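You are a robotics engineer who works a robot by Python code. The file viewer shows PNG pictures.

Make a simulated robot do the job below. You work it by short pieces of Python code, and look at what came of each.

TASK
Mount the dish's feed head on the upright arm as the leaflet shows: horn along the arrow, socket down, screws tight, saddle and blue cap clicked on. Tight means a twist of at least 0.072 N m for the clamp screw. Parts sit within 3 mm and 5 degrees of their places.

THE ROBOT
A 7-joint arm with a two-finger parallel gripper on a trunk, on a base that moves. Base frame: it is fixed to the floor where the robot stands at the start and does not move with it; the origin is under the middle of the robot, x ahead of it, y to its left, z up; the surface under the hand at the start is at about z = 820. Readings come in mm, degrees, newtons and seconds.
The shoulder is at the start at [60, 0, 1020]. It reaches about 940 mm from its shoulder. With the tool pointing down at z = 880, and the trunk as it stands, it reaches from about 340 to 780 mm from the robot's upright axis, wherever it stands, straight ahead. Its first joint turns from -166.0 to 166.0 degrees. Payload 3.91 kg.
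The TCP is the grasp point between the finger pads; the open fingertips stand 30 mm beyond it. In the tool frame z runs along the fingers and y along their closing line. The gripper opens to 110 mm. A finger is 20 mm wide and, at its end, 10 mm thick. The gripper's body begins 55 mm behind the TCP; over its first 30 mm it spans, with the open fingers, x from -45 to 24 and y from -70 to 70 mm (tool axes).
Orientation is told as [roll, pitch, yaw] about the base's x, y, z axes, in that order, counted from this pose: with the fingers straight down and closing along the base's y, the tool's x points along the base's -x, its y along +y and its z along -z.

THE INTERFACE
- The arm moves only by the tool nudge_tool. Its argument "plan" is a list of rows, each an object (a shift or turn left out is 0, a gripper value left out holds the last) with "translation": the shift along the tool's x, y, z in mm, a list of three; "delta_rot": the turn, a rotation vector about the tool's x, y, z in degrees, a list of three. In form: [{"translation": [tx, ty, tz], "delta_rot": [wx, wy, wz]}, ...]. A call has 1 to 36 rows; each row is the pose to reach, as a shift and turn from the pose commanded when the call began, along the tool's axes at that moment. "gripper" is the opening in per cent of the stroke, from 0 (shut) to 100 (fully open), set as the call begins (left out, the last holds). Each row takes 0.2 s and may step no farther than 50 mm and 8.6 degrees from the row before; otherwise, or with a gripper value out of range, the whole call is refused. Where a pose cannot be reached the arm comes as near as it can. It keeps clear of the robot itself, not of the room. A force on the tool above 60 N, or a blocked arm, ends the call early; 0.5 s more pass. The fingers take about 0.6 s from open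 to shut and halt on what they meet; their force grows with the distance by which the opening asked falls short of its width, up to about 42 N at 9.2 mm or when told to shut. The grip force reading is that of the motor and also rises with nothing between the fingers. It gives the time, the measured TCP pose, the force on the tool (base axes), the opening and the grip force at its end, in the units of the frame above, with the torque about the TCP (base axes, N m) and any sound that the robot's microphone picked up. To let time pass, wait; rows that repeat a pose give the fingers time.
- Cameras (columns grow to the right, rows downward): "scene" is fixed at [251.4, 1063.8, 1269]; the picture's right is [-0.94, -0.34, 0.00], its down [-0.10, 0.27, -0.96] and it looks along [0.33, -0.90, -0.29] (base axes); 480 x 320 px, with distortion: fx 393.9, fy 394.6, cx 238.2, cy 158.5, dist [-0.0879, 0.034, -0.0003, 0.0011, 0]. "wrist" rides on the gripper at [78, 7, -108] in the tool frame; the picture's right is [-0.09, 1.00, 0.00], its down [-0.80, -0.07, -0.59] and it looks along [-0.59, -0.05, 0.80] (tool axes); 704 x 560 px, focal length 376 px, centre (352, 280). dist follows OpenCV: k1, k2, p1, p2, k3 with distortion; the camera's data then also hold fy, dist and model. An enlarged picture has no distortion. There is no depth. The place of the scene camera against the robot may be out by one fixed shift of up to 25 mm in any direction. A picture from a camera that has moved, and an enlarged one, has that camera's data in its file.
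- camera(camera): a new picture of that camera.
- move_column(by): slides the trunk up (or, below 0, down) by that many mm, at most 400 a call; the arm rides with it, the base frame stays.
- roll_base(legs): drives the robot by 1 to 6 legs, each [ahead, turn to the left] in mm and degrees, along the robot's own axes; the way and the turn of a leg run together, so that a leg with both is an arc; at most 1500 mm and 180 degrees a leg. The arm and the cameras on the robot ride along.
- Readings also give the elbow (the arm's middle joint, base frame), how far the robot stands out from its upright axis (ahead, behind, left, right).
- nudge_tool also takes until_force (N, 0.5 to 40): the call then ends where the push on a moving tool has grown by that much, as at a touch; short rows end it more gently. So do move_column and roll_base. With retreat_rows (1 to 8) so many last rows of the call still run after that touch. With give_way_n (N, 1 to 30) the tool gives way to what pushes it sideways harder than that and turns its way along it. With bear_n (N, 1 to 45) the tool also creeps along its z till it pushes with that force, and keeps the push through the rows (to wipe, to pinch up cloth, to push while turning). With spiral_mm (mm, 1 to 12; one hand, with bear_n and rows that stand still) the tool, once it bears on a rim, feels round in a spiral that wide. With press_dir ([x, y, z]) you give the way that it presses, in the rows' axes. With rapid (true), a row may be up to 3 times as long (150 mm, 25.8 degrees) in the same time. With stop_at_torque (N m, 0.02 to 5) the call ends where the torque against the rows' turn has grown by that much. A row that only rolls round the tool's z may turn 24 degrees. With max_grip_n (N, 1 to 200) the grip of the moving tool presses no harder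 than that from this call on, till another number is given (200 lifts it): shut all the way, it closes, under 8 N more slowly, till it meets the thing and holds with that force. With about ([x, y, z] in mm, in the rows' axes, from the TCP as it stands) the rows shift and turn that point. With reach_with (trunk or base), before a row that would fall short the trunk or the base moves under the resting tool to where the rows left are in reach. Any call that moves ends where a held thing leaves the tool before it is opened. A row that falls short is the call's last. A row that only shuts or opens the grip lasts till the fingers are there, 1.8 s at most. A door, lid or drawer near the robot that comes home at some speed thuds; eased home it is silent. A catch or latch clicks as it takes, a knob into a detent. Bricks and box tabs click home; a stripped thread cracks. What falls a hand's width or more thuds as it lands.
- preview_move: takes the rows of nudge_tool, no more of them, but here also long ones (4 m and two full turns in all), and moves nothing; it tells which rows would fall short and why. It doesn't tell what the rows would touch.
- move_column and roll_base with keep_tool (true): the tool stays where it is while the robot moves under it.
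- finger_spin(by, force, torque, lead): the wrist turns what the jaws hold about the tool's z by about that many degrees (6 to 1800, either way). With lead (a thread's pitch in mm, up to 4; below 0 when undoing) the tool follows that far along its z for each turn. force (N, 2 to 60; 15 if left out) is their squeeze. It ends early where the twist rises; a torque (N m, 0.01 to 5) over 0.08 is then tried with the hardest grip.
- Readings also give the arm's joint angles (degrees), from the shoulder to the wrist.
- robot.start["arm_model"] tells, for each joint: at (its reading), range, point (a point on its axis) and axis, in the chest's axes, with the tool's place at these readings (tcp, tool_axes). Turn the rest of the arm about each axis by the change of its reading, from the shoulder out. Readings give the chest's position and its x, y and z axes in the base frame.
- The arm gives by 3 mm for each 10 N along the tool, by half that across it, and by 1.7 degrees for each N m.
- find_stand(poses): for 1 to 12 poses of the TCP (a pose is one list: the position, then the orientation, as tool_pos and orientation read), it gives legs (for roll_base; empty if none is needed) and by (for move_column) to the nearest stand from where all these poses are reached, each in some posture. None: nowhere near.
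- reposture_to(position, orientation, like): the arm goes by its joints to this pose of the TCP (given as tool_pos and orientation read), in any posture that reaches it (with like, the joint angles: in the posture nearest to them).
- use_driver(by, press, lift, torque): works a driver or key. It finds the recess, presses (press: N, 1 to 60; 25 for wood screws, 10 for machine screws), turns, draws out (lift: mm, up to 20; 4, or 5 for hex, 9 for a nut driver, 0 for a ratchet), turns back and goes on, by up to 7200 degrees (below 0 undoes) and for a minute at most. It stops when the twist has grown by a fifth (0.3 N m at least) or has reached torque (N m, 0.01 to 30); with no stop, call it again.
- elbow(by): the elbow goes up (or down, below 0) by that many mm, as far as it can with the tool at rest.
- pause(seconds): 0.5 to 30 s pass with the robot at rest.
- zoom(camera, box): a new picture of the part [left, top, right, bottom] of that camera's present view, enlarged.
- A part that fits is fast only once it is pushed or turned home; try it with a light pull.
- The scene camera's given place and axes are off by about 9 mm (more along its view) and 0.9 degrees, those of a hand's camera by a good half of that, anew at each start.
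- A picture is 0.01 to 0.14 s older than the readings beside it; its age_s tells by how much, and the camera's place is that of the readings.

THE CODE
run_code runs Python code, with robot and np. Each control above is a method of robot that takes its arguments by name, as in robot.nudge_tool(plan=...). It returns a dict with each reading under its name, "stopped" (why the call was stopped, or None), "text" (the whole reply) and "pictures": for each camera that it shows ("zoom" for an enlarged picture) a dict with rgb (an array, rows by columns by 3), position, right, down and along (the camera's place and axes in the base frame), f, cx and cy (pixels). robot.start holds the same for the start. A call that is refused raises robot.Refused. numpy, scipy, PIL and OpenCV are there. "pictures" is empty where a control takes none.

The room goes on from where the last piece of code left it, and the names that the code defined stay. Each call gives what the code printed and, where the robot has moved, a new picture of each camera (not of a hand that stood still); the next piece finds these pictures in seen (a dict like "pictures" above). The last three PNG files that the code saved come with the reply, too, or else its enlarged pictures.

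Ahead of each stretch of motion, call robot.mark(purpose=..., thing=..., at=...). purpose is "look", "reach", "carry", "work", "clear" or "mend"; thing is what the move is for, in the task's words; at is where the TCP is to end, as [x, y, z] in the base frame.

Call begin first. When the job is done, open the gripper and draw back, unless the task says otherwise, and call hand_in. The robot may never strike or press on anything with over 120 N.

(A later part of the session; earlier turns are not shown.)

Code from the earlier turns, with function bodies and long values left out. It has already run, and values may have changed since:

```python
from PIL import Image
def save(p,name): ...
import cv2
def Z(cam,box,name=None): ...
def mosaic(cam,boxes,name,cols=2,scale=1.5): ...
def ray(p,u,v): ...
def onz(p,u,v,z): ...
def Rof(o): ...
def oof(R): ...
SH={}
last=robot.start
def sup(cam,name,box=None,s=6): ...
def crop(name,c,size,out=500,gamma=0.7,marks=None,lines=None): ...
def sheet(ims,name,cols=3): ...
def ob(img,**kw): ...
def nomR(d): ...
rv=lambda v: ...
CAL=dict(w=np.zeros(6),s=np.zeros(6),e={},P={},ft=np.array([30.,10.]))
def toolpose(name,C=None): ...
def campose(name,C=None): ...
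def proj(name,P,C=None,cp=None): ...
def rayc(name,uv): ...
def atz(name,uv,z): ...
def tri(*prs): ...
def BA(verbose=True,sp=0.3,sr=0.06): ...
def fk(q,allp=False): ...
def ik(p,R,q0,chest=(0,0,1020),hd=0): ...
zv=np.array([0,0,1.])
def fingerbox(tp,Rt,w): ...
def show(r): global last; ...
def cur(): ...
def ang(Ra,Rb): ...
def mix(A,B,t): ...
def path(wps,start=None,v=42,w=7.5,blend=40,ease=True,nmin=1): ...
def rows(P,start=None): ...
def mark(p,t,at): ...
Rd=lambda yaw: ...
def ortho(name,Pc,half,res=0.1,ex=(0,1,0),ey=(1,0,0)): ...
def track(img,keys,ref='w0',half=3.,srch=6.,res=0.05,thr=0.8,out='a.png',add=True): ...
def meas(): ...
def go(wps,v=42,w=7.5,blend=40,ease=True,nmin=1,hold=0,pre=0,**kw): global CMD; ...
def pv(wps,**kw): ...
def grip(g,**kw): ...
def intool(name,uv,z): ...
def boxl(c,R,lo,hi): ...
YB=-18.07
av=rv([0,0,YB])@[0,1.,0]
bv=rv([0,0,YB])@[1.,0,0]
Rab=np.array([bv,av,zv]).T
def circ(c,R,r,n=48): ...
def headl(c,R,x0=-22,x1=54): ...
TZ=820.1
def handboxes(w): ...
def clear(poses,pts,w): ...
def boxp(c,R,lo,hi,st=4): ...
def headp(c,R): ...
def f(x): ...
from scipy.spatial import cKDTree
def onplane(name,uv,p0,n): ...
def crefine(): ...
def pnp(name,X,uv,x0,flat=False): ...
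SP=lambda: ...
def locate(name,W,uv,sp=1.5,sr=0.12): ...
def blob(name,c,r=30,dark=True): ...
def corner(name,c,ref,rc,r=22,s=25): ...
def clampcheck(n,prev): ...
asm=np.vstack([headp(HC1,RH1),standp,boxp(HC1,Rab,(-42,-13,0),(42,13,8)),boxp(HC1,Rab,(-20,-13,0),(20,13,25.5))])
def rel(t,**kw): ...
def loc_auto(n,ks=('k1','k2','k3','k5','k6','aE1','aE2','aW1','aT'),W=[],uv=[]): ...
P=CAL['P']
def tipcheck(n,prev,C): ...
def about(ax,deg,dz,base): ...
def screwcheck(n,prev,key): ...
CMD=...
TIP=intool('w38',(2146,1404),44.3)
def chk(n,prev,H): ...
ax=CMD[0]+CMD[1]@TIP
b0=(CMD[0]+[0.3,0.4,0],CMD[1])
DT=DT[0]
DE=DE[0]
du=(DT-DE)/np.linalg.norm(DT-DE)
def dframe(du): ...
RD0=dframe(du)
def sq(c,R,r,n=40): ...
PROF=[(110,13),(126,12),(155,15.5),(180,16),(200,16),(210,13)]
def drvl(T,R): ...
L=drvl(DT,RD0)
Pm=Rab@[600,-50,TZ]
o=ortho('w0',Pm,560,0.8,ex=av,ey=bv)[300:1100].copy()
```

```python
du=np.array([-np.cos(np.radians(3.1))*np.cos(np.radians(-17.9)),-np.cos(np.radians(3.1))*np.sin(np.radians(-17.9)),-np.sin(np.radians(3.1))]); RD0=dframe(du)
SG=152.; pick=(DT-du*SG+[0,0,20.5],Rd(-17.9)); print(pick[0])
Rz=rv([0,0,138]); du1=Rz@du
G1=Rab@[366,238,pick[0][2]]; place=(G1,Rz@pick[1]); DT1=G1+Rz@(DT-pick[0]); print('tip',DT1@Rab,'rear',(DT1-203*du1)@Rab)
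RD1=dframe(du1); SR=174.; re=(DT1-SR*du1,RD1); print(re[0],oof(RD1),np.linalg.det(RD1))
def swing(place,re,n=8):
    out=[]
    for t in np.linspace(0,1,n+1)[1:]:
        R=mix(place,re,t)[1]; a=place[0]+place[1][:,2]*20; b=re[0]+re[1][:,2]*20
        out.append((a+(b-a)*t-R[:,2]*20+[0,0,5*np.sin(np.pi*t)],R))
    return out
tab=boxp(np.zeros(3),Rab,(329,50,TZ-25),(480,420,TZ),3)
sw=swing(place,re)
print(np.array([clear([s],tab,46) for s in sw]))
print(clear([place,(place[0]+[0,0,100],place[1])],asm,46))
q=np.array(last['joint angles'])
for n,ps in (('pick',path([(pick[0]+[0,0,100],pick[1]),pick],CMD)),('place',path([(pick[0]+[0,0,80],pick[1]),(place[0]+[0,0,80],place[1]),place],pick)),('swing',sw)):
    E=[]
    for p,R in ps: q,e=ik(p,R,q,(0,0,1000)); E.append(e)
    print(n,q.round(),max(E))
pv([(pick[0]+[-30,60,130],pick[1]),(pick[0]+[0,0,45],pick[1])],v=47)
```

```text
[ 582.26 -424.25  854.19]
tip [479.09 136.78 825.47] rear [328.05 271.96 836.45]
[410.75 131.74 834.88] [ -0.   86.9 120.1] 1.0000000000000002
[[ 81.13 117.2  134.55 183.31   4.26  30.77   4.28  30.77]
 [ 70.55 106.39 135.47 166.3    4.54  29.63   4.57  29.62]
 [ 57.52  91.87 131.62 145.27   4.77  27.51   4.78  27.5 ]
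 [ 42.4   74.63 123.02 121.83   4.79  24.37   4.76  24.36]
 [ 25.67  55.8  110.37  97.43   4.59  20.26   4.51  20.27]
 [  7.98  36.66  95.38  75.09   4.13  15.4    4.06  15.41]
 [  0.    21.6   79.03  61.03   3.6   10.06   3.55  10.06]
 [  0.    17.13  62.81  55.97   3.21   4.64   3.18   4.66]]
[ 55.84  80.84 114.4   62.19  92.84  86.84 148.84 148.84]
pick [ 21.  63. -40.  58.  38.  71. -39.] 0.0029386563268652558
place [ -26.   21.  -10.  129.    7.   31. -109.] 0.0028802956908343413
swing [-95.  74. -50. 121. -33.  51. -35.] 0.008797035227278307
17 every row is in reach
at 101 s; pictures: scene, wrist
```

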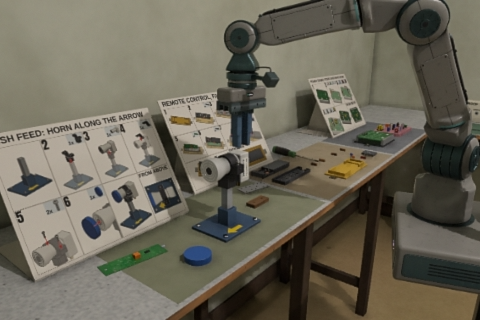

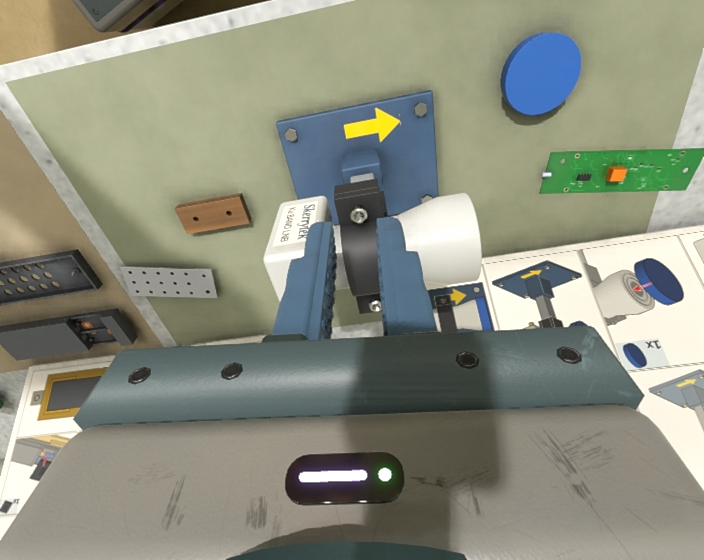

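```python
def planD(psi=32,sedge=178,aG=255):
    global Rz,du1,G1,place,DT1,RD1,re,sw
    Rz=rv([0,0,180-psi]); du1=Rz@du
    G1=Rab@[329.2+(sedge-SG)*np.cos(np.radians(psi)),aG,pick[0][2]]; place=(G1,Rz@pick[1]); DT1=G1+Rz@(DT-pick[0]); print('tip',DT1@Rab,'rear',(DT1-203*du1)@Rab)
    RD1=dframe(du1); re=(DT1-SR*du1,RD1); sw=swing(place,re)
SR=178.; planD()
print(np.array([clear([s],tab,46) for s in sw])[-3:]); print(clear([place,(place[0]+[0,0,100],place[1])],asm,46))
q=np.array(last['joint angles'])
for n,ps in (('pick',path([(pick[0]+[0,0,100],pick[1]),pick],CMD)),('place',path([(pick[0]+[0,0,80],pick[1]),(place[0]+[0,0,80],place[1]),place],pick)),('swing',sw)):
    E=[]
    for p,R in ps: q,e=ik(p,R,q,(0,0,1000)); E.append(e)
    print(n,q.round(),max(E))
print([P[k]@Rab for k in('wA','wB')])
seq=[(pick[0]+[-30,60,130],pick[1]),pick,(pick[0]+[0,0,80],pick[1]),mix((pick[0]+[0,0,80],pick[1]),(place[0]+[0,0,80],place[1]),.5),(place[0]+[0,0,80],place[1]),place]+sw
print(robot.preview_move(plan=rows(seq,CMD))['text'])
```

```text
tip [480.2  174.95 825.47] rear [307.98 281.86 836.45]
[[ 20.25  63.58 106.13 114.35   4.22  15.56   4.23  18.7 ]
 [ 13.99  56.87  95.84 106.51   3.74  10.25   3.75  14.61]
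 [ 10.4   53.3   86.57 102.25   3.39   4.86   3.4   11.  ]]
[ 50.68  72.81 101.61  54.17  90.24  84.64 144.07 144.07]
pick [ 21.  63. -40.  58.  38.  71. -39.] 0.0029386563268652558
place [ -27.   21.   -8.  129.    5.   30. -114.] 0.0027877371145874743
swing [-104.   77.  -53.  126.  -34.   44.  -34.] 0.009761732824924685
[array([475.81, 196.14, 830.57]), array([475.73, 265.51, 830.6 ])]
every row is in reach
at 101 s; pictures: scene, wrist
```

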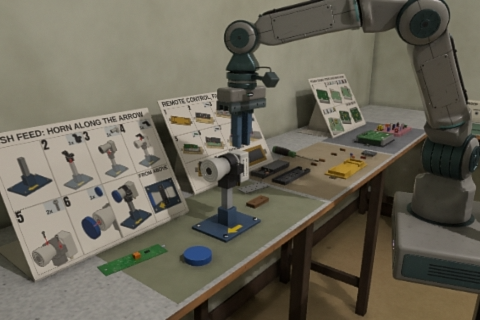

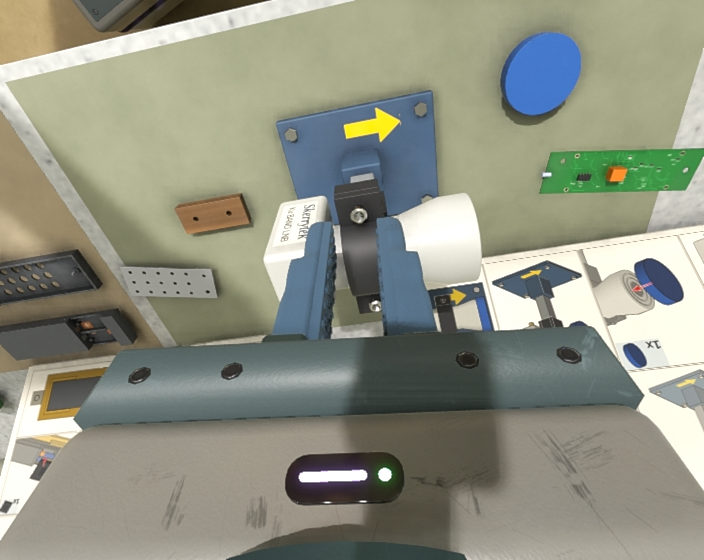

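```python
planD(32,178,250)
print(atz('w16',(670*6,380*6),TZ))
CMD=mix(CMD,toolpose('w42'),.5)
mark('reach','screwdriver',pick[0])
go([(pick[0]+[-35,40,125],pick[1]),(pick[0]+[0,0,45],pick[1])],v=47,gripper=46,max_grip_n=200)
sup('wrist','w43',[100,0,704,340]); sup('scene','s43',[260,120,340,175]); SH['s43']['same']='w43'
PROF=[(110,12.5),(126,11.5),(155,15.3),(180,15.5),(195,15),(203,11)]
def drvl(T,R): return [[T,T-R[:,2]*203]]+[sq(T-R[:,2]*s,R,r) for s,r in PROF]
L=drvl(DT,RD0)
sheet([crop('w43',(2112,950),1900,900,.6,lines=[proj('w43',l) for l in L]),crop('s43',(1750,880),350,900,.6,lines=[proj('s43',l) for l in L])],'a.png',2)
```

```text
tip [480.2  169.95 825.47] rear [307.98 276.86 836.45]
[307.22 685.09 820.1 ]
rows 18
t: 105.4
tool_pos: [583.4, -424.9, 897.8]
orientation: [0.1, 0.0, -17.8]
force: [-0.1, -0.7, -0.3]
ft_torque: [0.0, 0.0, 0.01]
width: 50.9
grip_force: 0.0
joint angles: [21.4, 60.5, -42.2, 55.5, 37.2, 75.2, -38.6]
elbow: [372.0, -150.2, 1161.2]
joints allow a turn about the tool's z of: [220.0, -150.0]
robot x, y, heading: [1.6, -2.3, 0.2]
chest position: [-0.4, -0.1, 999.8]
aim [ 582.26 -424.25  899.19] [  0.    0.  -17.9] meas [ 583.56 -423.82  897.3 ] [ -0.    -0.14 -17.77]
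at 105 s; pictures: scene, wrist, a.png
```

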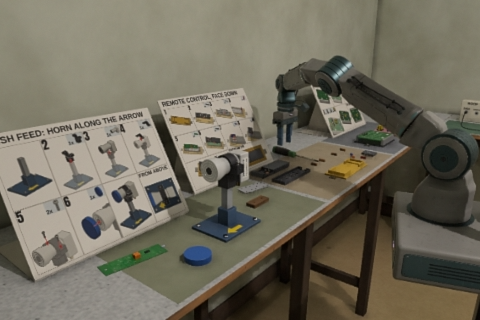

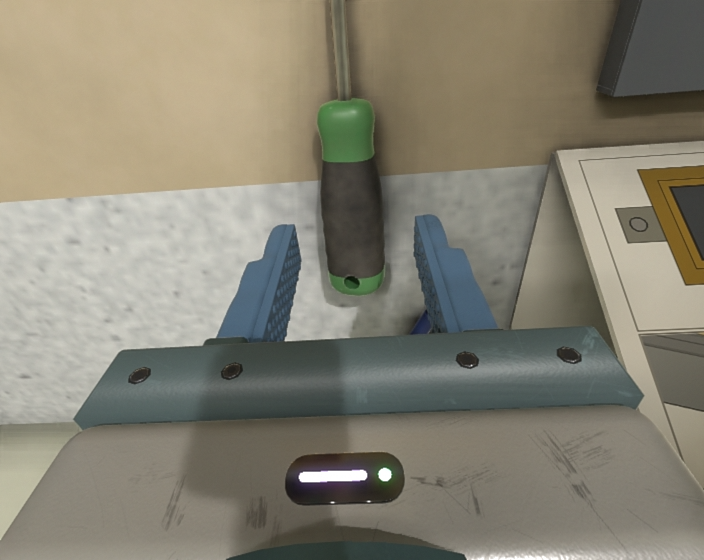

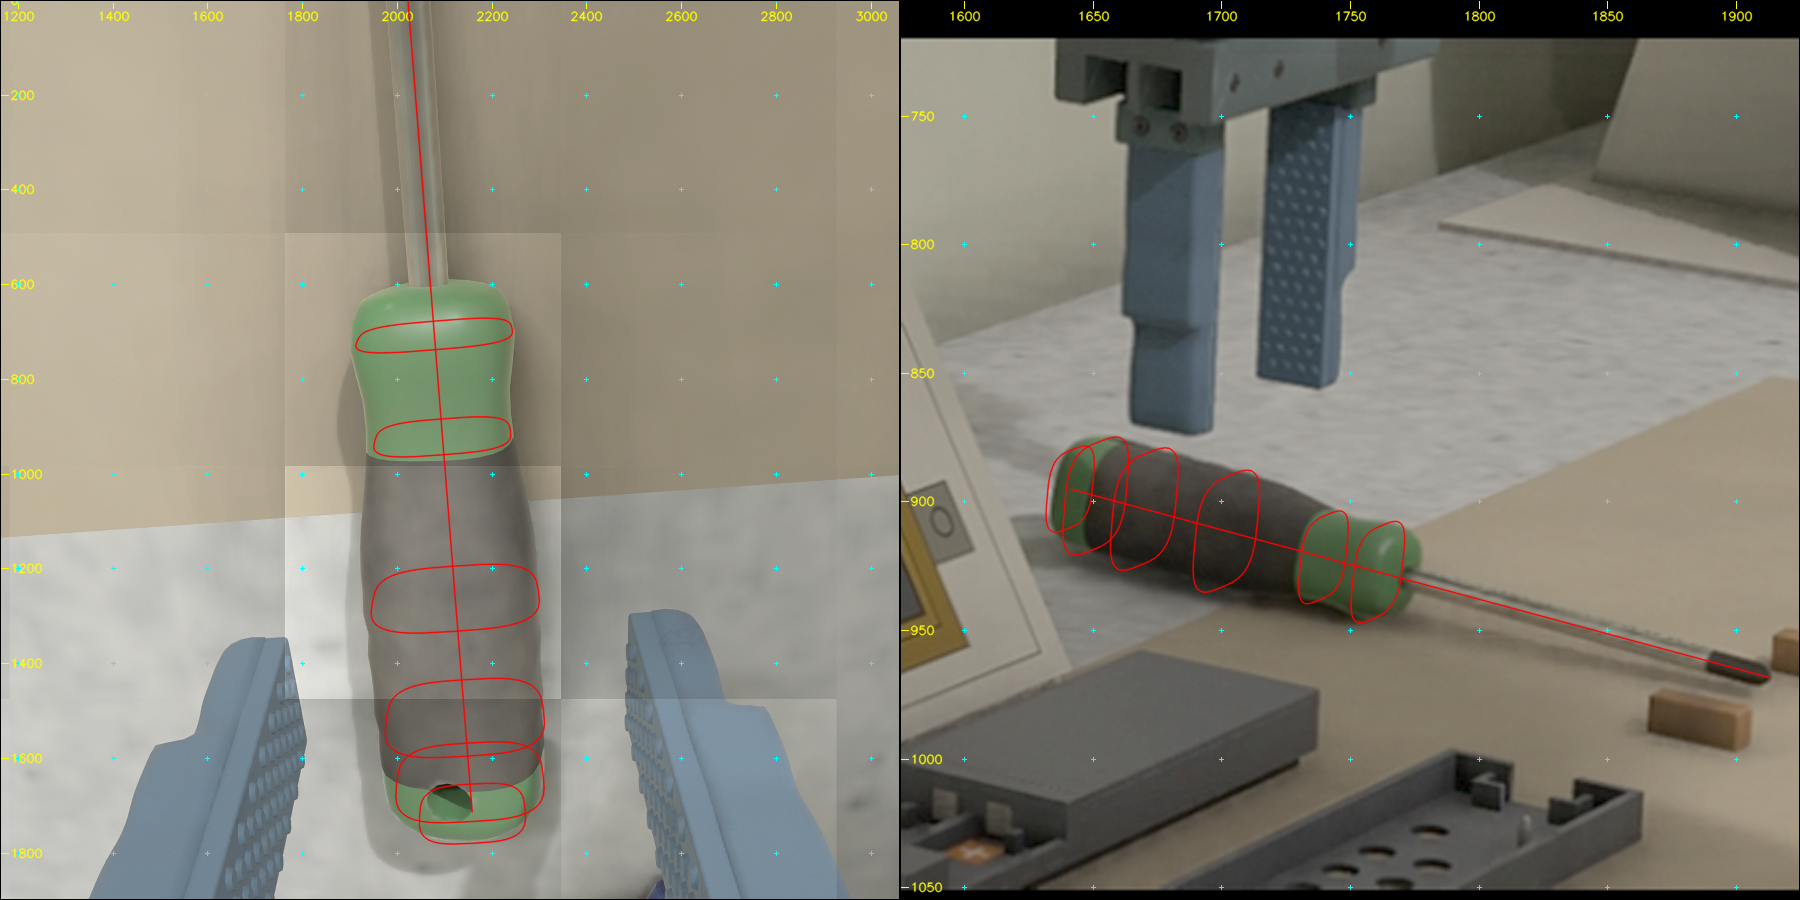

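```python
CMD=mix(CMD,toolpose('w43'),.6)
go([(pick[0]-0.9*av,pick[1])],v=20)
grip(0)
mp=meas(); print(mp[0]-pick[0]); PICKM=mp
sup('wrist','w44',[230,0,480,340]); sup('scene','s44',[260,120,340,175])
sheet([crop('w44',(2112,1050),2100,900,.6,lines=[proj('w44',l) for l in L]),crop('s44',(1750,880),350,900,.6,lines=[proj('s44',l) for l in L])],'a.png',2)
```

```text
rows 4
t: 106.6
tool_pos: [580.0, -427.4, 855.1]
orientation: [0.1, -0.1, -17.8]
force: [0.4, 0.0, -0.1]
ft_torque: [0.03, -0.01, 0.04]
width: 50.9
grip_force: 0.0
joint angles: [21.7, 62.9, -40.6, 57.7, 37.9, 70.7, -39.7]
elbow: [380.0, -154.7, 1147.6]
joints allow a turn about the tool's z of: [220.0, -160.0]
robot x, y, heading: [1.6, -2.3, 0.2]
chest position: [-0.4, -0.2, 999.8]
aim [ 581.98 -425.11  854.19] [  0.    0.  -17.9] meas [ 581.17 -426.93  855.59] [ -0.    -0.18 -17.74]
t: 107.1
tool_pos: [579.9, -427.5, 855.3]
orientation: [-0.3, 0.0, -17.7]
force: [0.3, 0.0, 0.0]
mean force: [0.07, 0.05, 0.3]
ft_torque: [0.03, 0.01, 0.02]
width: 32.2
grip_force: 42.3
joint angles: [21.7, 63.0, -40.6, 57.5, 37.7, 70.9, -39.5]
elbow: [378.9, -154.6, 1147.8]
joints allow a turn about the tool's z of: [220.0, -160.0]
robot x, y, heading: [1.6, -2.3, 0.2]
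chest position: [-0.5, -0.1, 999.8]
[-1.58 -2.43  1.65]
at 107 s; pictures: scene, wrist, a.png
```

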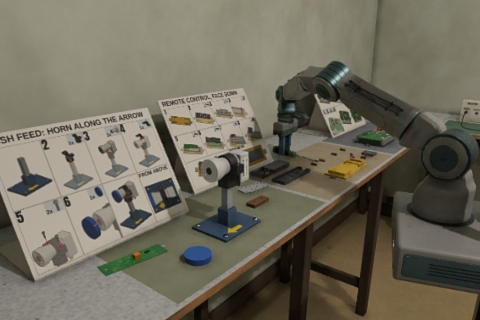

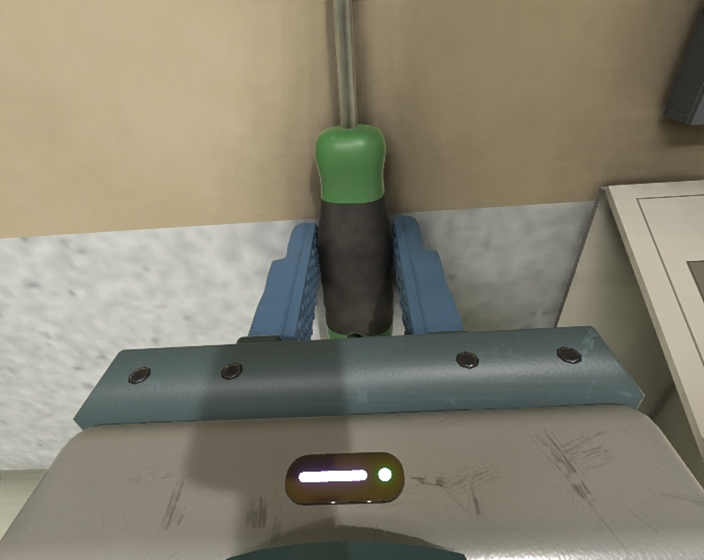

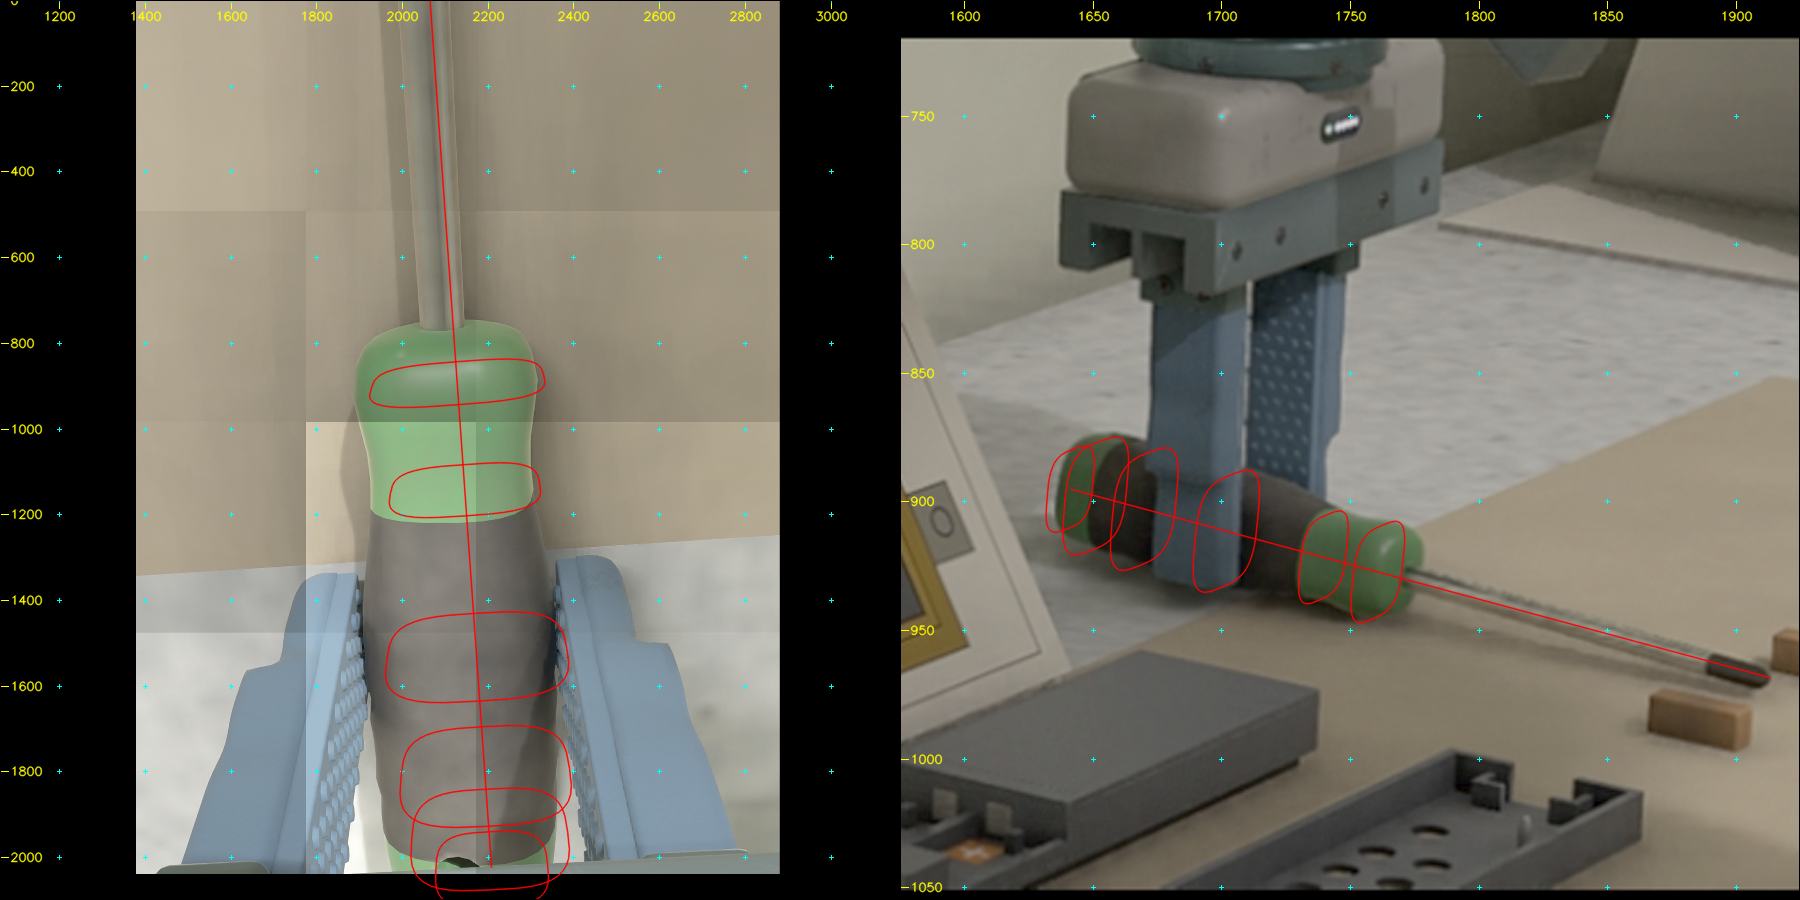

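```python
CMD=mix(CMD,meas(),.5)
mark('carry','screwdriver',place[0])
wps=[(CMD[0]+[-10,5,80],rv([0,0,6])@CMD[1]),(place[0]+[0,-5,80],rv([0,0,-6])@place[1]),(place[0]+[0,0,9],place[1])]
print(clear(path(wps,CMD,v=8,w=3),asm,33)); pv(wps)
go(wps,w=8.3)
m=meas()
go([(CMD[0]+(place[0]-m[0])*[.6,.6,1]+[0,0,-1.5],place[1])],v=3,ease=False,until_force=2)
sup('wrist','w45',[0,0,704,340]); sup('scene','s45',[240,160,330,235]); SH['s45']['same']='w45'
L=drvl(DT1,RD1)
sheet([crop('w45',(2112,1050),2100,900,.6,lines=[proj('w45',l) for l in L]),crop('s45',proj('s45',DT1-100*du1),450,900,.6,lines=[proj('s45',l) for l in L])],'a.png',2)
```

```text
[ 53.91  76.91 105.86  60.93 103.48  94.13 145.8  141.7 ]
23 every row is in reach
rows 22
t: 111.9
tool_pos: [413.6, 129.3, 864.8]
orientation: [0.3, -0.3, 130.1]
force: [-0.9, 0.3, -0.2]
ft_torque: [0.02, 0.02, -0.03]
width: 32.2
grip_force: 42.3
joint angles: [-27.6, 19.3, -8.6, 129.0, 5.6, 32.5, -115.5]
elbow: [204.1, 69.0, 1345.2]
joints allow a turn about the tool's z of: [350.0, -120.0]
robot x, y, heading: [1.6, -2.3, 0.2]
chest position: [-0.3, 0.1, 999.5]
aim [411.47 128.72 863.19] [  0.    0.  130.1] meas [413.7  128.35 865.02] [  0.31  -0.32 130.04]
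rows 5
t: 113.6
tool_pos: [412.0, 129.4, 855.9]
orientation: [-0.2, -0.1, 130.0]
force: [-0.8, 0.5, 0.6]
ft_torque: [-0.01, 0.0, 0.0]
width: 32.1
grip_force: 41.8
joint angles: [-28.9, 20.2, -10.1, 129.8, 7.3, 30.4, -116.9]
elbow: [207.7, 71.5, 1344.4]
joints allow a turn about the tool's z of: [350.0, -120.0]
robot x, y, heading: [1.6, -2.3, 0.2]
chest position: [0.2, 1.2, 999.8]
stopped in row 5: the force on the tool changed by as much as was asked; the commanded pose now lies on the row's line, as far along as the tool got
aim [410.13 128.94 850.86] [  0.    0.  130.1] meas [412.42 129.62 856.49] [ -0.23  -0.09 129.97]
at 114 s; pictures: scene, wrist, a.png
```

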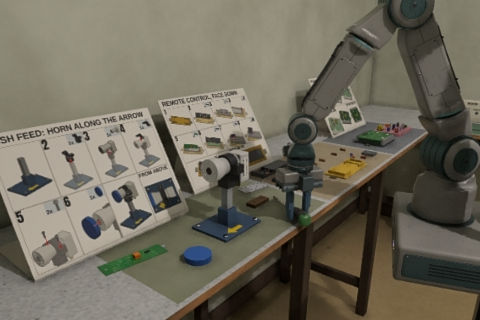

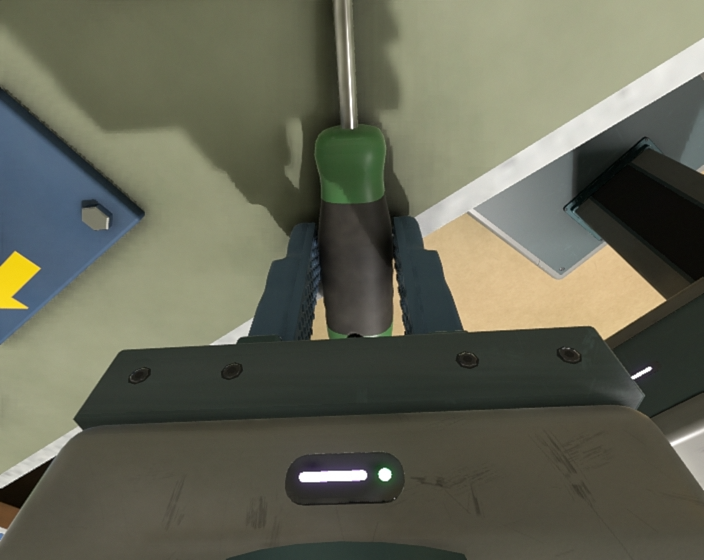

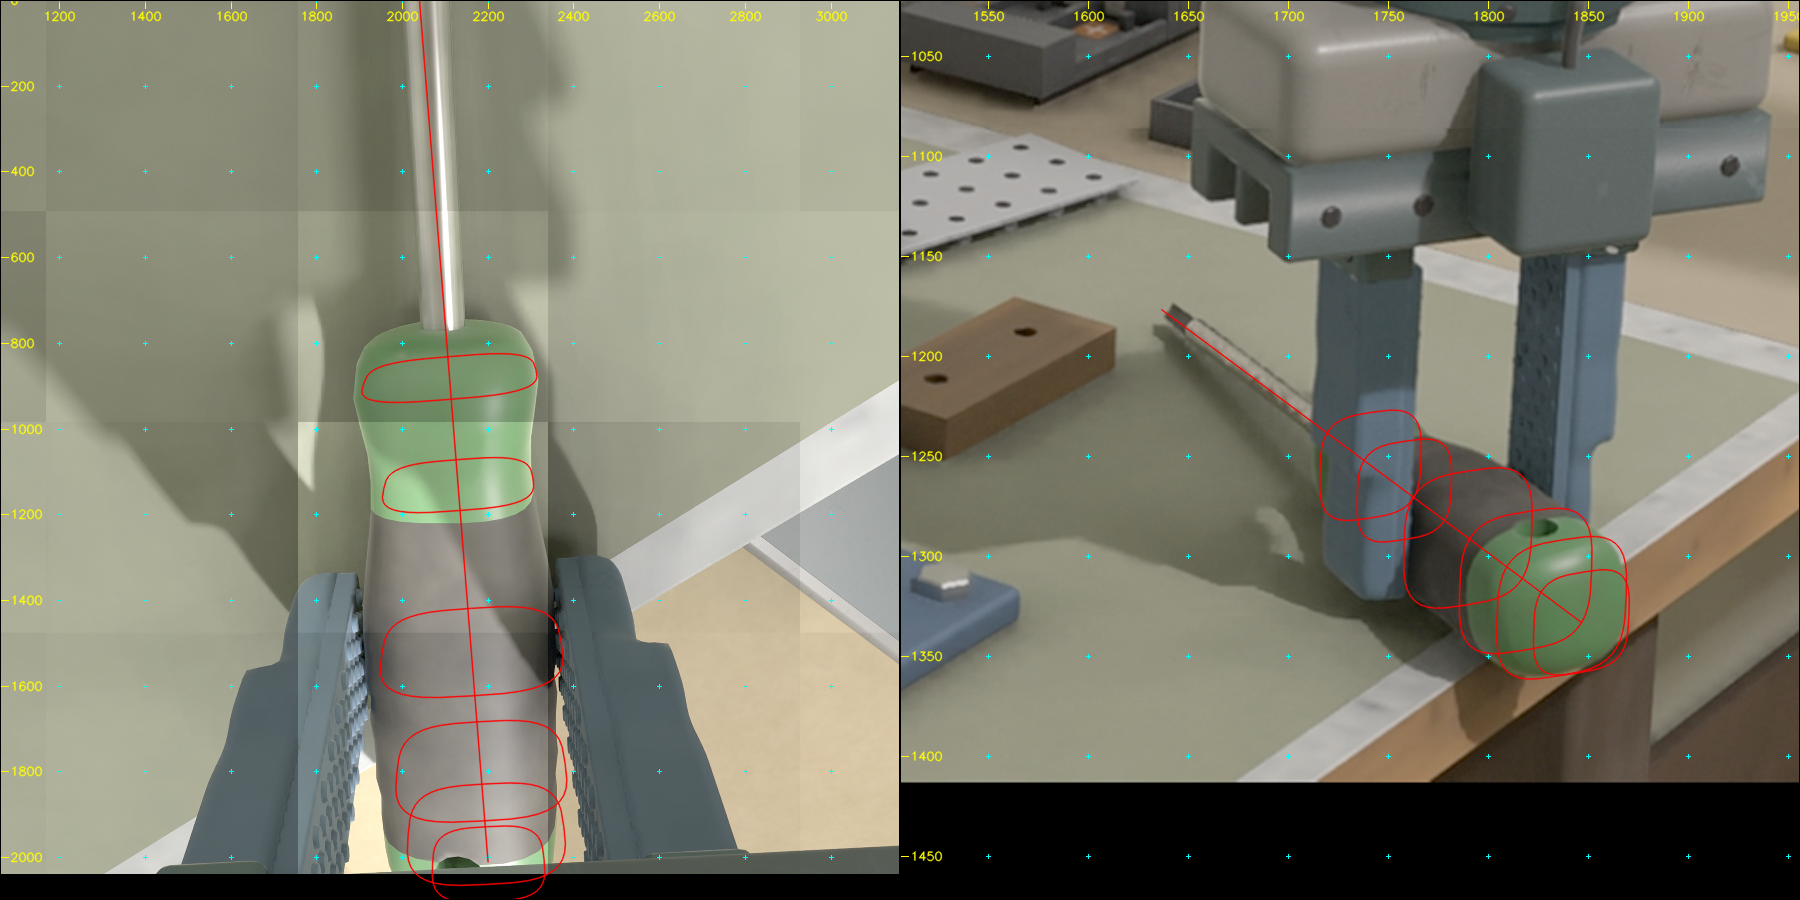

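```python
mark('reach','screwdriver',re[0])
grip(46)
sup('wrist','w46',[230,0,480,340]); sheet([crop('w46',(2112,1050),2100,700,.6,lines=[proj('w46',l) for l in L])],'b.png',1)
re2=(re[0]+[0,0,2.5],re[1]); sw=swing((CMD[0]+[0,0,1],CMD[1]),re2)
pv(sw,blend=8)
```

```text
t: 114.1
tool_pos: [409.9, 128.9, 855.7]
orientation: [-0.2, -0.1, 130.0]
force: [1.0, 0.3, 0.6]
mean force: [0.9, 0.2, 0.1]
ft_torque: [0.02, 0.01, 0.02]
width: 50.2
grip_force: 0.1
joint angles: [-29.0, 20.1, -10.1, 129.9, 7.3, 30.3, -116.9]
elbow: [207.7, 71.5, 1344.4]
joints allow a turn about the tool's z of: [350.0, -120.0]
robot x, y, heading: [1.6, -2.3, 0.2]
chest position: [0.2, 1.2, 999.9]
14 every row is in reach
at 114 s; pictures: scene, wrist, b.png
```

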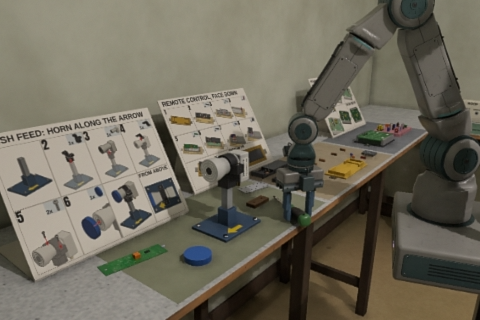

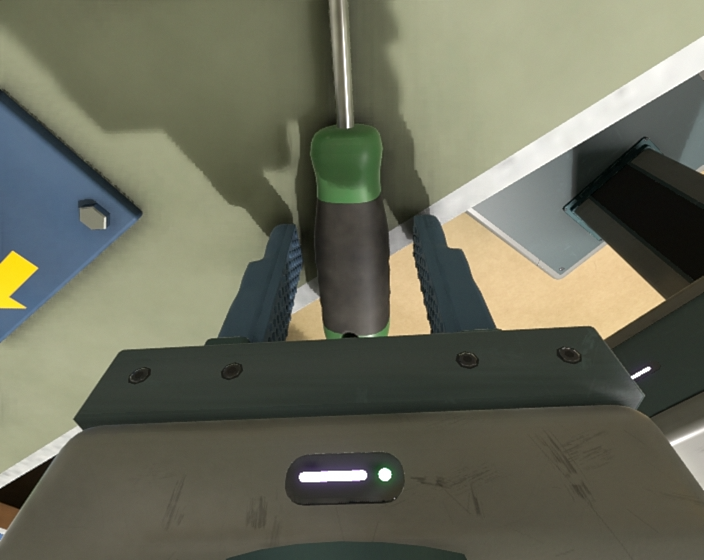

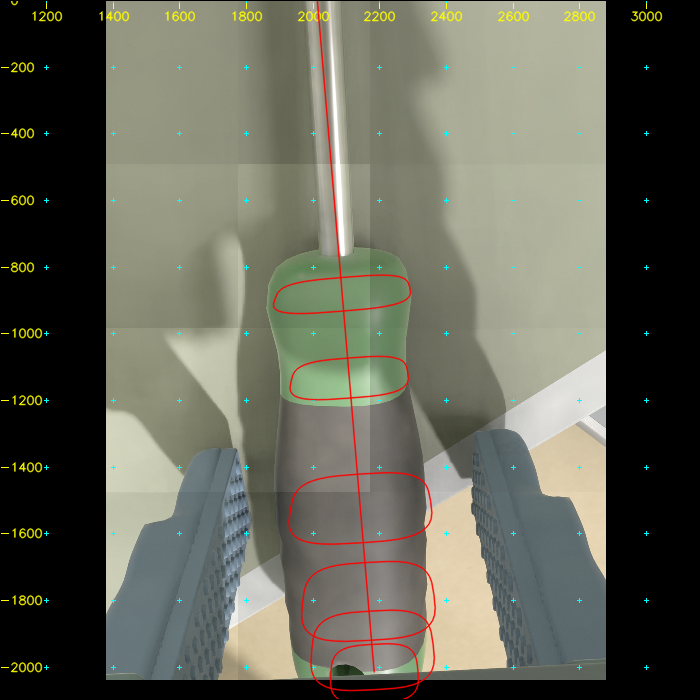

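```python
CMD=mix(CMD,meas(),.6)
sw=swing((CMD[0]+[0,0,2],CMD[1]),re2)
go(sw,blend=8,w=7)
sup('wrist','w47',[0,0,704,360]); sup('scene','s47',[240,160,330,235]); SH['s47']['same']='w47'
CAL['e']['w47']=np.zeros(6); loc_auto('w47',ks=('k1','k2','k3','k5','k6'))
sheet([crop('w47',(2112,1250),1700,900,.6,lines=[proj('w47',l) for l in L]),crop('s47',proj('s47',DT1-100*du1),450,900,.6,lines=[proj('s47',l) for l in L])],'a.png',2)
```

```text
rows 15
t: 117.4
tool_pos: [394.8, 146.9, 837.6]
orientation: [0.5, 87.0, 130.6]
force: [0.5, -0.1, 0.0]
ft_torque: [-0.02, -0.02, -0.02]
width: 50.2
grip_force: 0.0
joint angles: [-103.4, 74.7, -51.6, 126.8, -37.3, 44.4, -30.8]
elbow: [3.5, 370.4, 1077.0]
joints allow a turn about the tool's z of: [70.0, -170.0]
robot x, y, heading: [1.6, -2.3, 0.2]
chest position: [0.1, 1.4, 999.8]
aim [394.75 148.58 837.6 ] [  0.   86.9 130.1] meas [394.25 148.22 837.16] [  0.92  87.   131.08]
['k1', 'k2', 'k3', 'k5', 'k6']
locate [ 0.11  0.42  0.78  0.02 -0.02 -0.  ] res [ 0.1 -0.2  0.1  0.3 -0.2 -0.2 -0.1  0.   0.1  0.1]
at 117 s; pictures: scene, wrist, c.png, a.png
```

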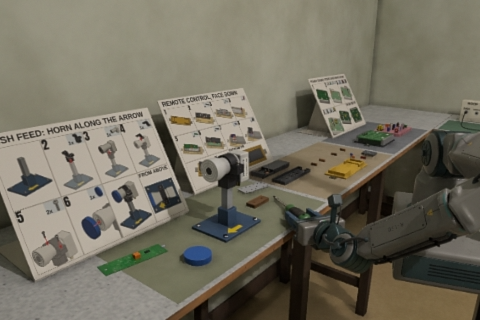

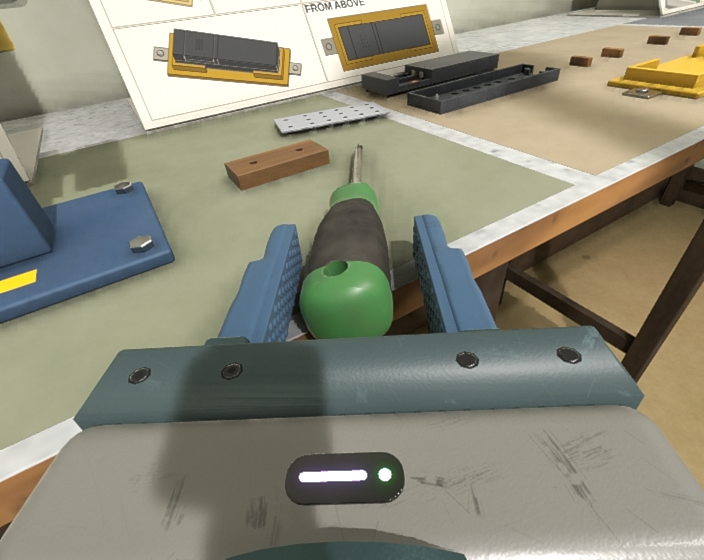

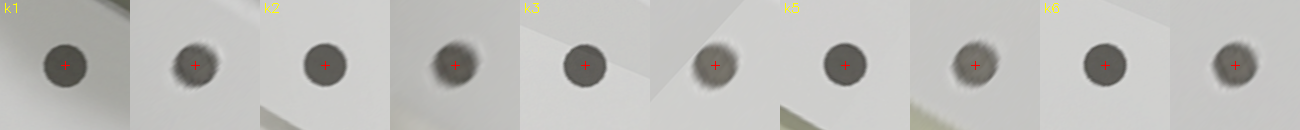

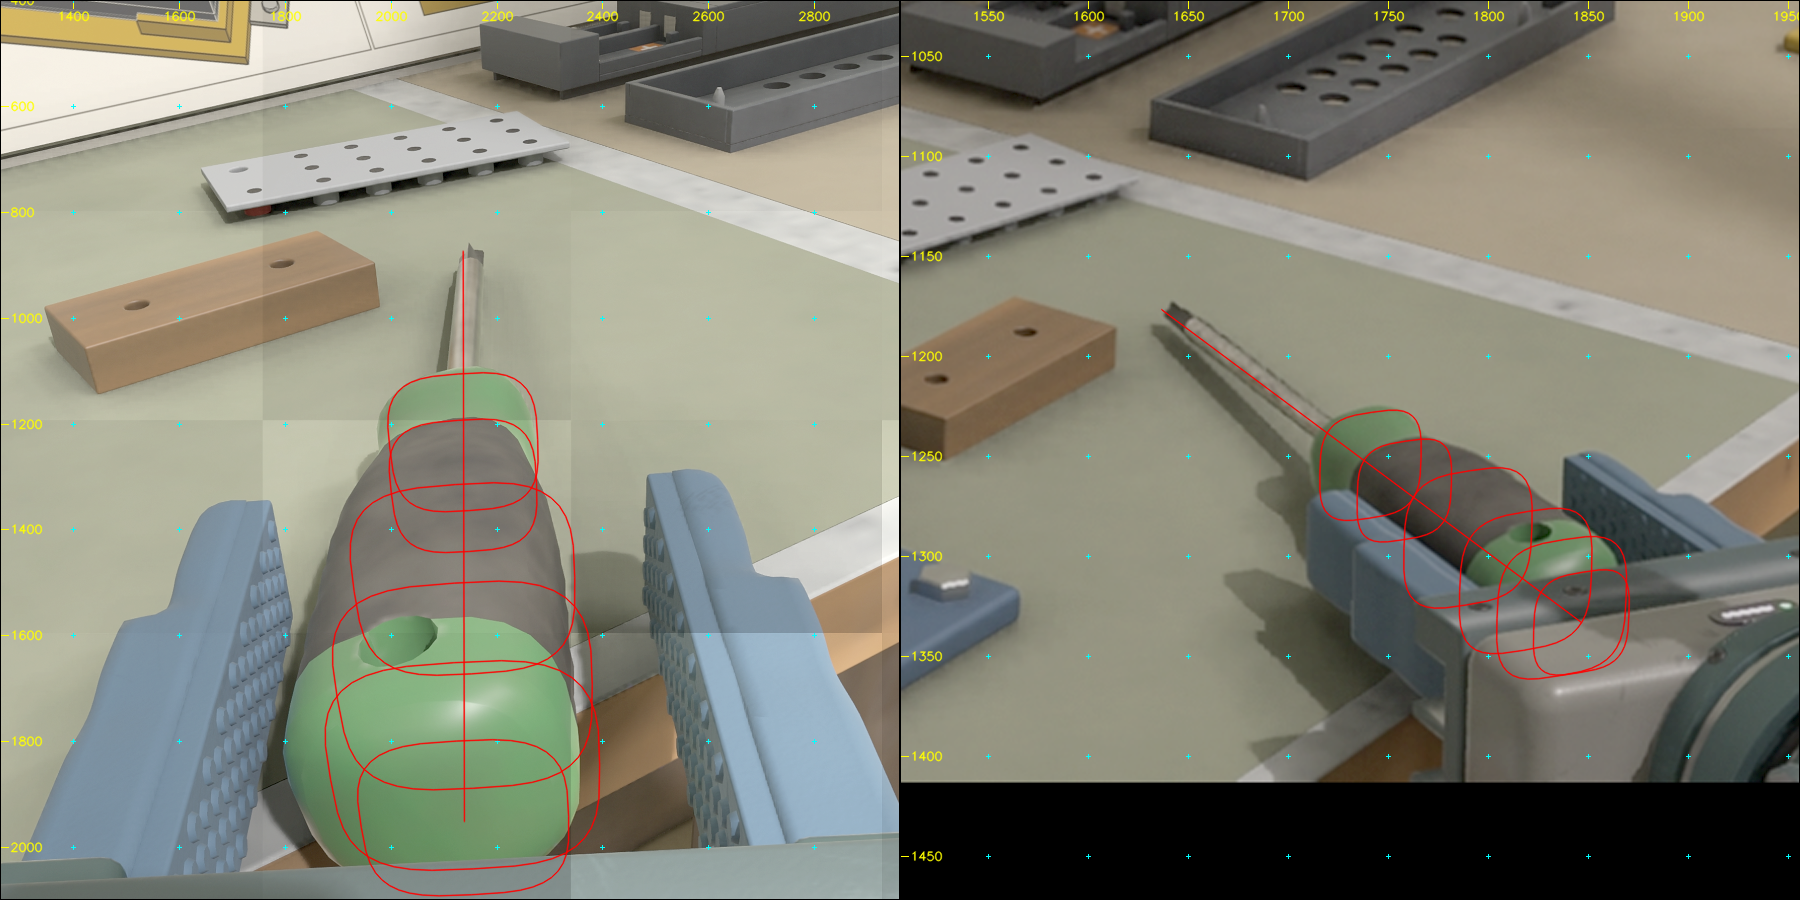

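```python
tp,Rt=toolpose('w47')
a1=atz('w47',(2152,890),826.7); a2=atz('w47',(2078,1790),836.9); dd=a1-a2; hd=np.arctan2(dd[1],dd[0]); print(a1,a2,np.degrees(hd))
sl=np.radians(3.25); du2=np.array([np.cos(hd)*np.cos(sl),np.sin(hd)*np.cos(sl),-np.sin(sl)]); RD2=dframe(du2)
g2=a2+du2*((re[0]-a2)@du2); print(g2,Rt.T@(g2-tp),ang(Rt,RD2))
CMD=mix(CMD,(tp,Rt),.8)
go([(g2,RD2)],ease=False,nmin=2)
grip(0)
REM=meas(); print(RD2.T@(REM[0]-g2))
sup('wrist','w48',[230,100,480,360]); sup('scene','s48',[240,160,330,235]); SH['s48']['same']='w48'
CAL['e']['w48']=np.zeros(6); loc_auto('w48',ks=('k1','k2','k3','k5','k6'))
tp,Rt=toolpose('w48'); L=drvl(tp+Rt@[0,0,178],Rt)
sheet([crop('w48',(2112,1400),1300,800,.6,lines=[proj('w48',l) for l in L]),crop('s48',proj('s48',DT1-100*du1),350,800,.6,lines=[proj('s48',l) for l in L])],'a.png',2)
```

```text
[501.57  18.72 826.7 ] [390.08 159.73 836.9 ] -51.671154696339485
[397.34 150.55 836.24] [-1.46 -3.33  1.13] 1.8710375290554535
rows 2
t: 118.2
tool_pos: [398.0, 149.4, 836.6]
orientation: [9.2, 86.9, 137.4]
force: [0.1, 0.3, 0.3]
ft_torque: [0.01, 0.02, 0.01]
width: 50.2
grip_force: 0.0
joint angles: [-101.6, 74.2, -51.1, 125.2, -36.4, 46.3, -32.4]
elbow: [15.1, 369.2, 1081.2]
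joints allow a turn about the tool's z of: [90.0, -170.0]
robot x, y, heading: [1.6, -2.3, 0.2]
chest position: [0.4, 1.3, 999.8]
aim [397.34 150.55 836.24] [  0.    86.75 128.33] meas [398.26 148.73 835.99] [  8.62  86.83 137.02]
t: 118.7
tool_pos: [397.9, 149.7, 836.9]
orientation: [3.2, 86.7, 131.4]
force: [-0.2, 1.2, 0.4]
mean force: [-0.08, 0.02, 0.25]
ft_torque: [0.08, 0.02, -0.04]
width: 32.4
grip_force: 42.4
joint angles: [-101.7, 74.0, -51.1, 125.2, -36.4, 46.2, -32.2]
elbow: [12.3, 371.4, 1082.3]
joints allow a turn about the tool's z of: [90.0, -170.0]
robot x, y, heading: [1.6, -2.3, 0.2]
chest position: [0.2, 1.4, 999.8]
[-0.09 -0.71  1.09]
['k1', 'k2', 'k3', 'k5', 'k6']
locate [-0.87  0.1   0.82  0.02 -0.02 -0.04] res [ 0.2 -0.2  0.1  0.4 -0.3 -0.2 -0.1 -0.   0.2  0. ]
at 119 s; pictures: scene, wrist, c.png, a.png
```

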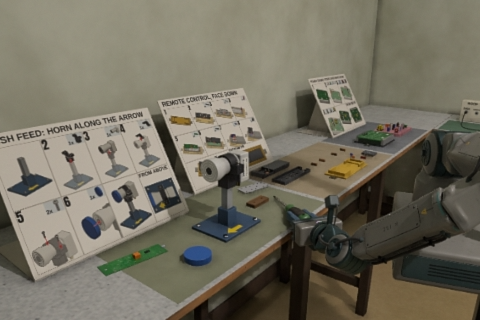

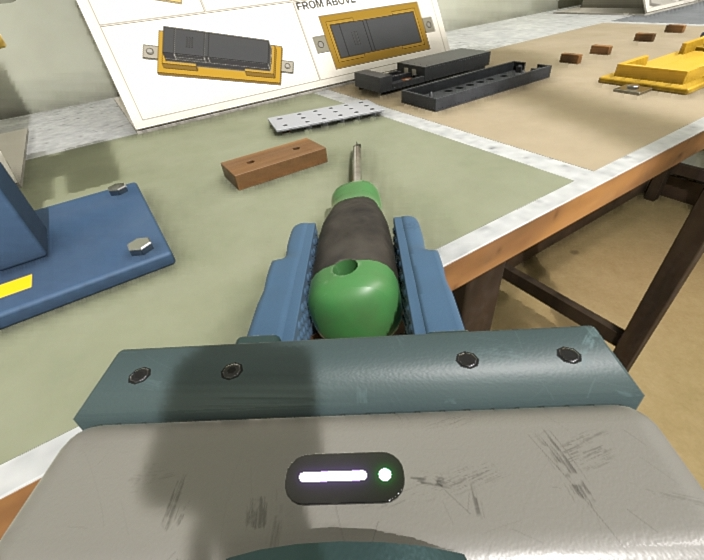

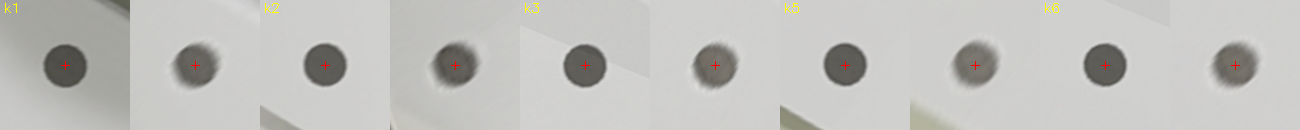

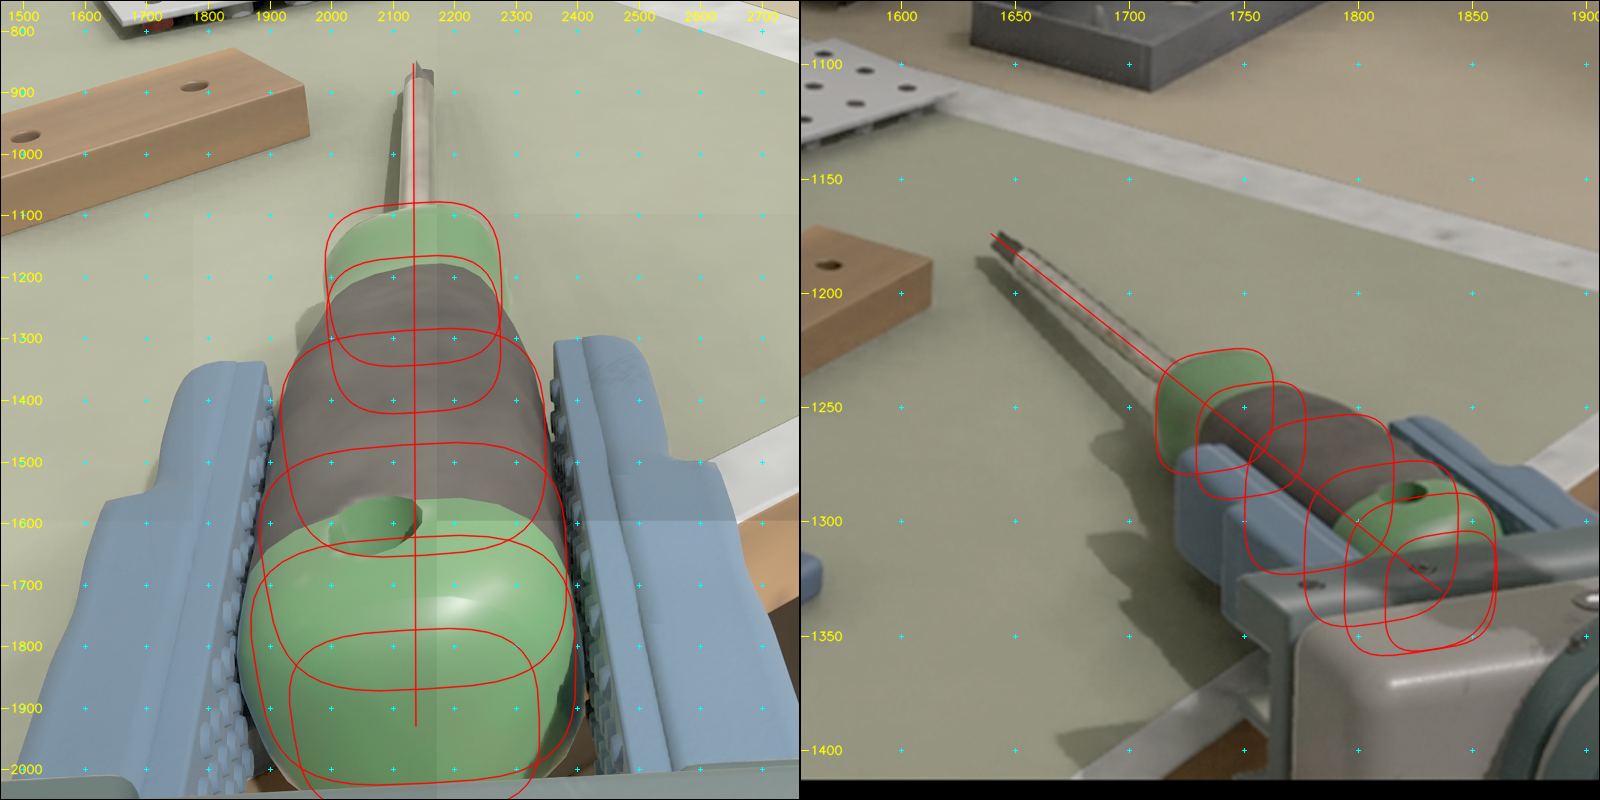

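```python
DTIP=np.array([-1,0.7,176.]); RE=toolpose('w48'); RECMD=CMD
Rv=Rd(YB+80); S2=P['H2']+[0,0,15.2]; S1=P['H1']+[0,0,15.2]
hov=(S2+[0,0,16]-Rv@DTIP,Rv)
mark('carry','screwdriver',hov[0]-[0,0,10])
show(robot.move_column(by=110)); CMD=meas()
wps=[(np.array([440,165,1130.]),mix(CMD,hov,.45)[1]),(hov[0]+[0,0,35],Rv),hov]
def drvp(p,R): return np.array([p+R@[0,0,z] for z in np.arange(0,178,3.)])
T=cKDTree(asm); print([round(T.query(drvp(p,R))[0].min()) for p,R in path(wps,CMD,blend=40)],[round(drvp(p,R)[-1][2]) for p,R in path(wps,CMD,blend=40)])
pv(wps,blend=40)
```

```text
t: 120.7
tool_pos: [397.6, 148.4, 946.7]
orientation: [3.1, 86.6, 131.4]
force: [0.3, -0.3, -0.1]
ft_torque: [0.02, 0.02, 0.03]
width: 32.4
grip_force: 42.2
joint angles: [-101.8, 74.0, -51.4, 125.4, -36.3, 46.1, -32.4]
elbow: [13.2, 370.3, 1188.0]
robot x, y, heading: [1.6, -2.3, 0.2]
chest position: [-0.4, -0.3, 1106.7]
[120, 117, 113, 109, 111, 115, 117, 112, 100, 85, 66, 44, 26, 28, 31, 22, 14] [940, 950, 961, 972, 984, 996, 1006, 1011, 1012, 1012, 1014, 1017, 1022, 1029, 1035, 1022, 1009]
17 every row is in reach
at 121 s; pictures: scene, wrist
```

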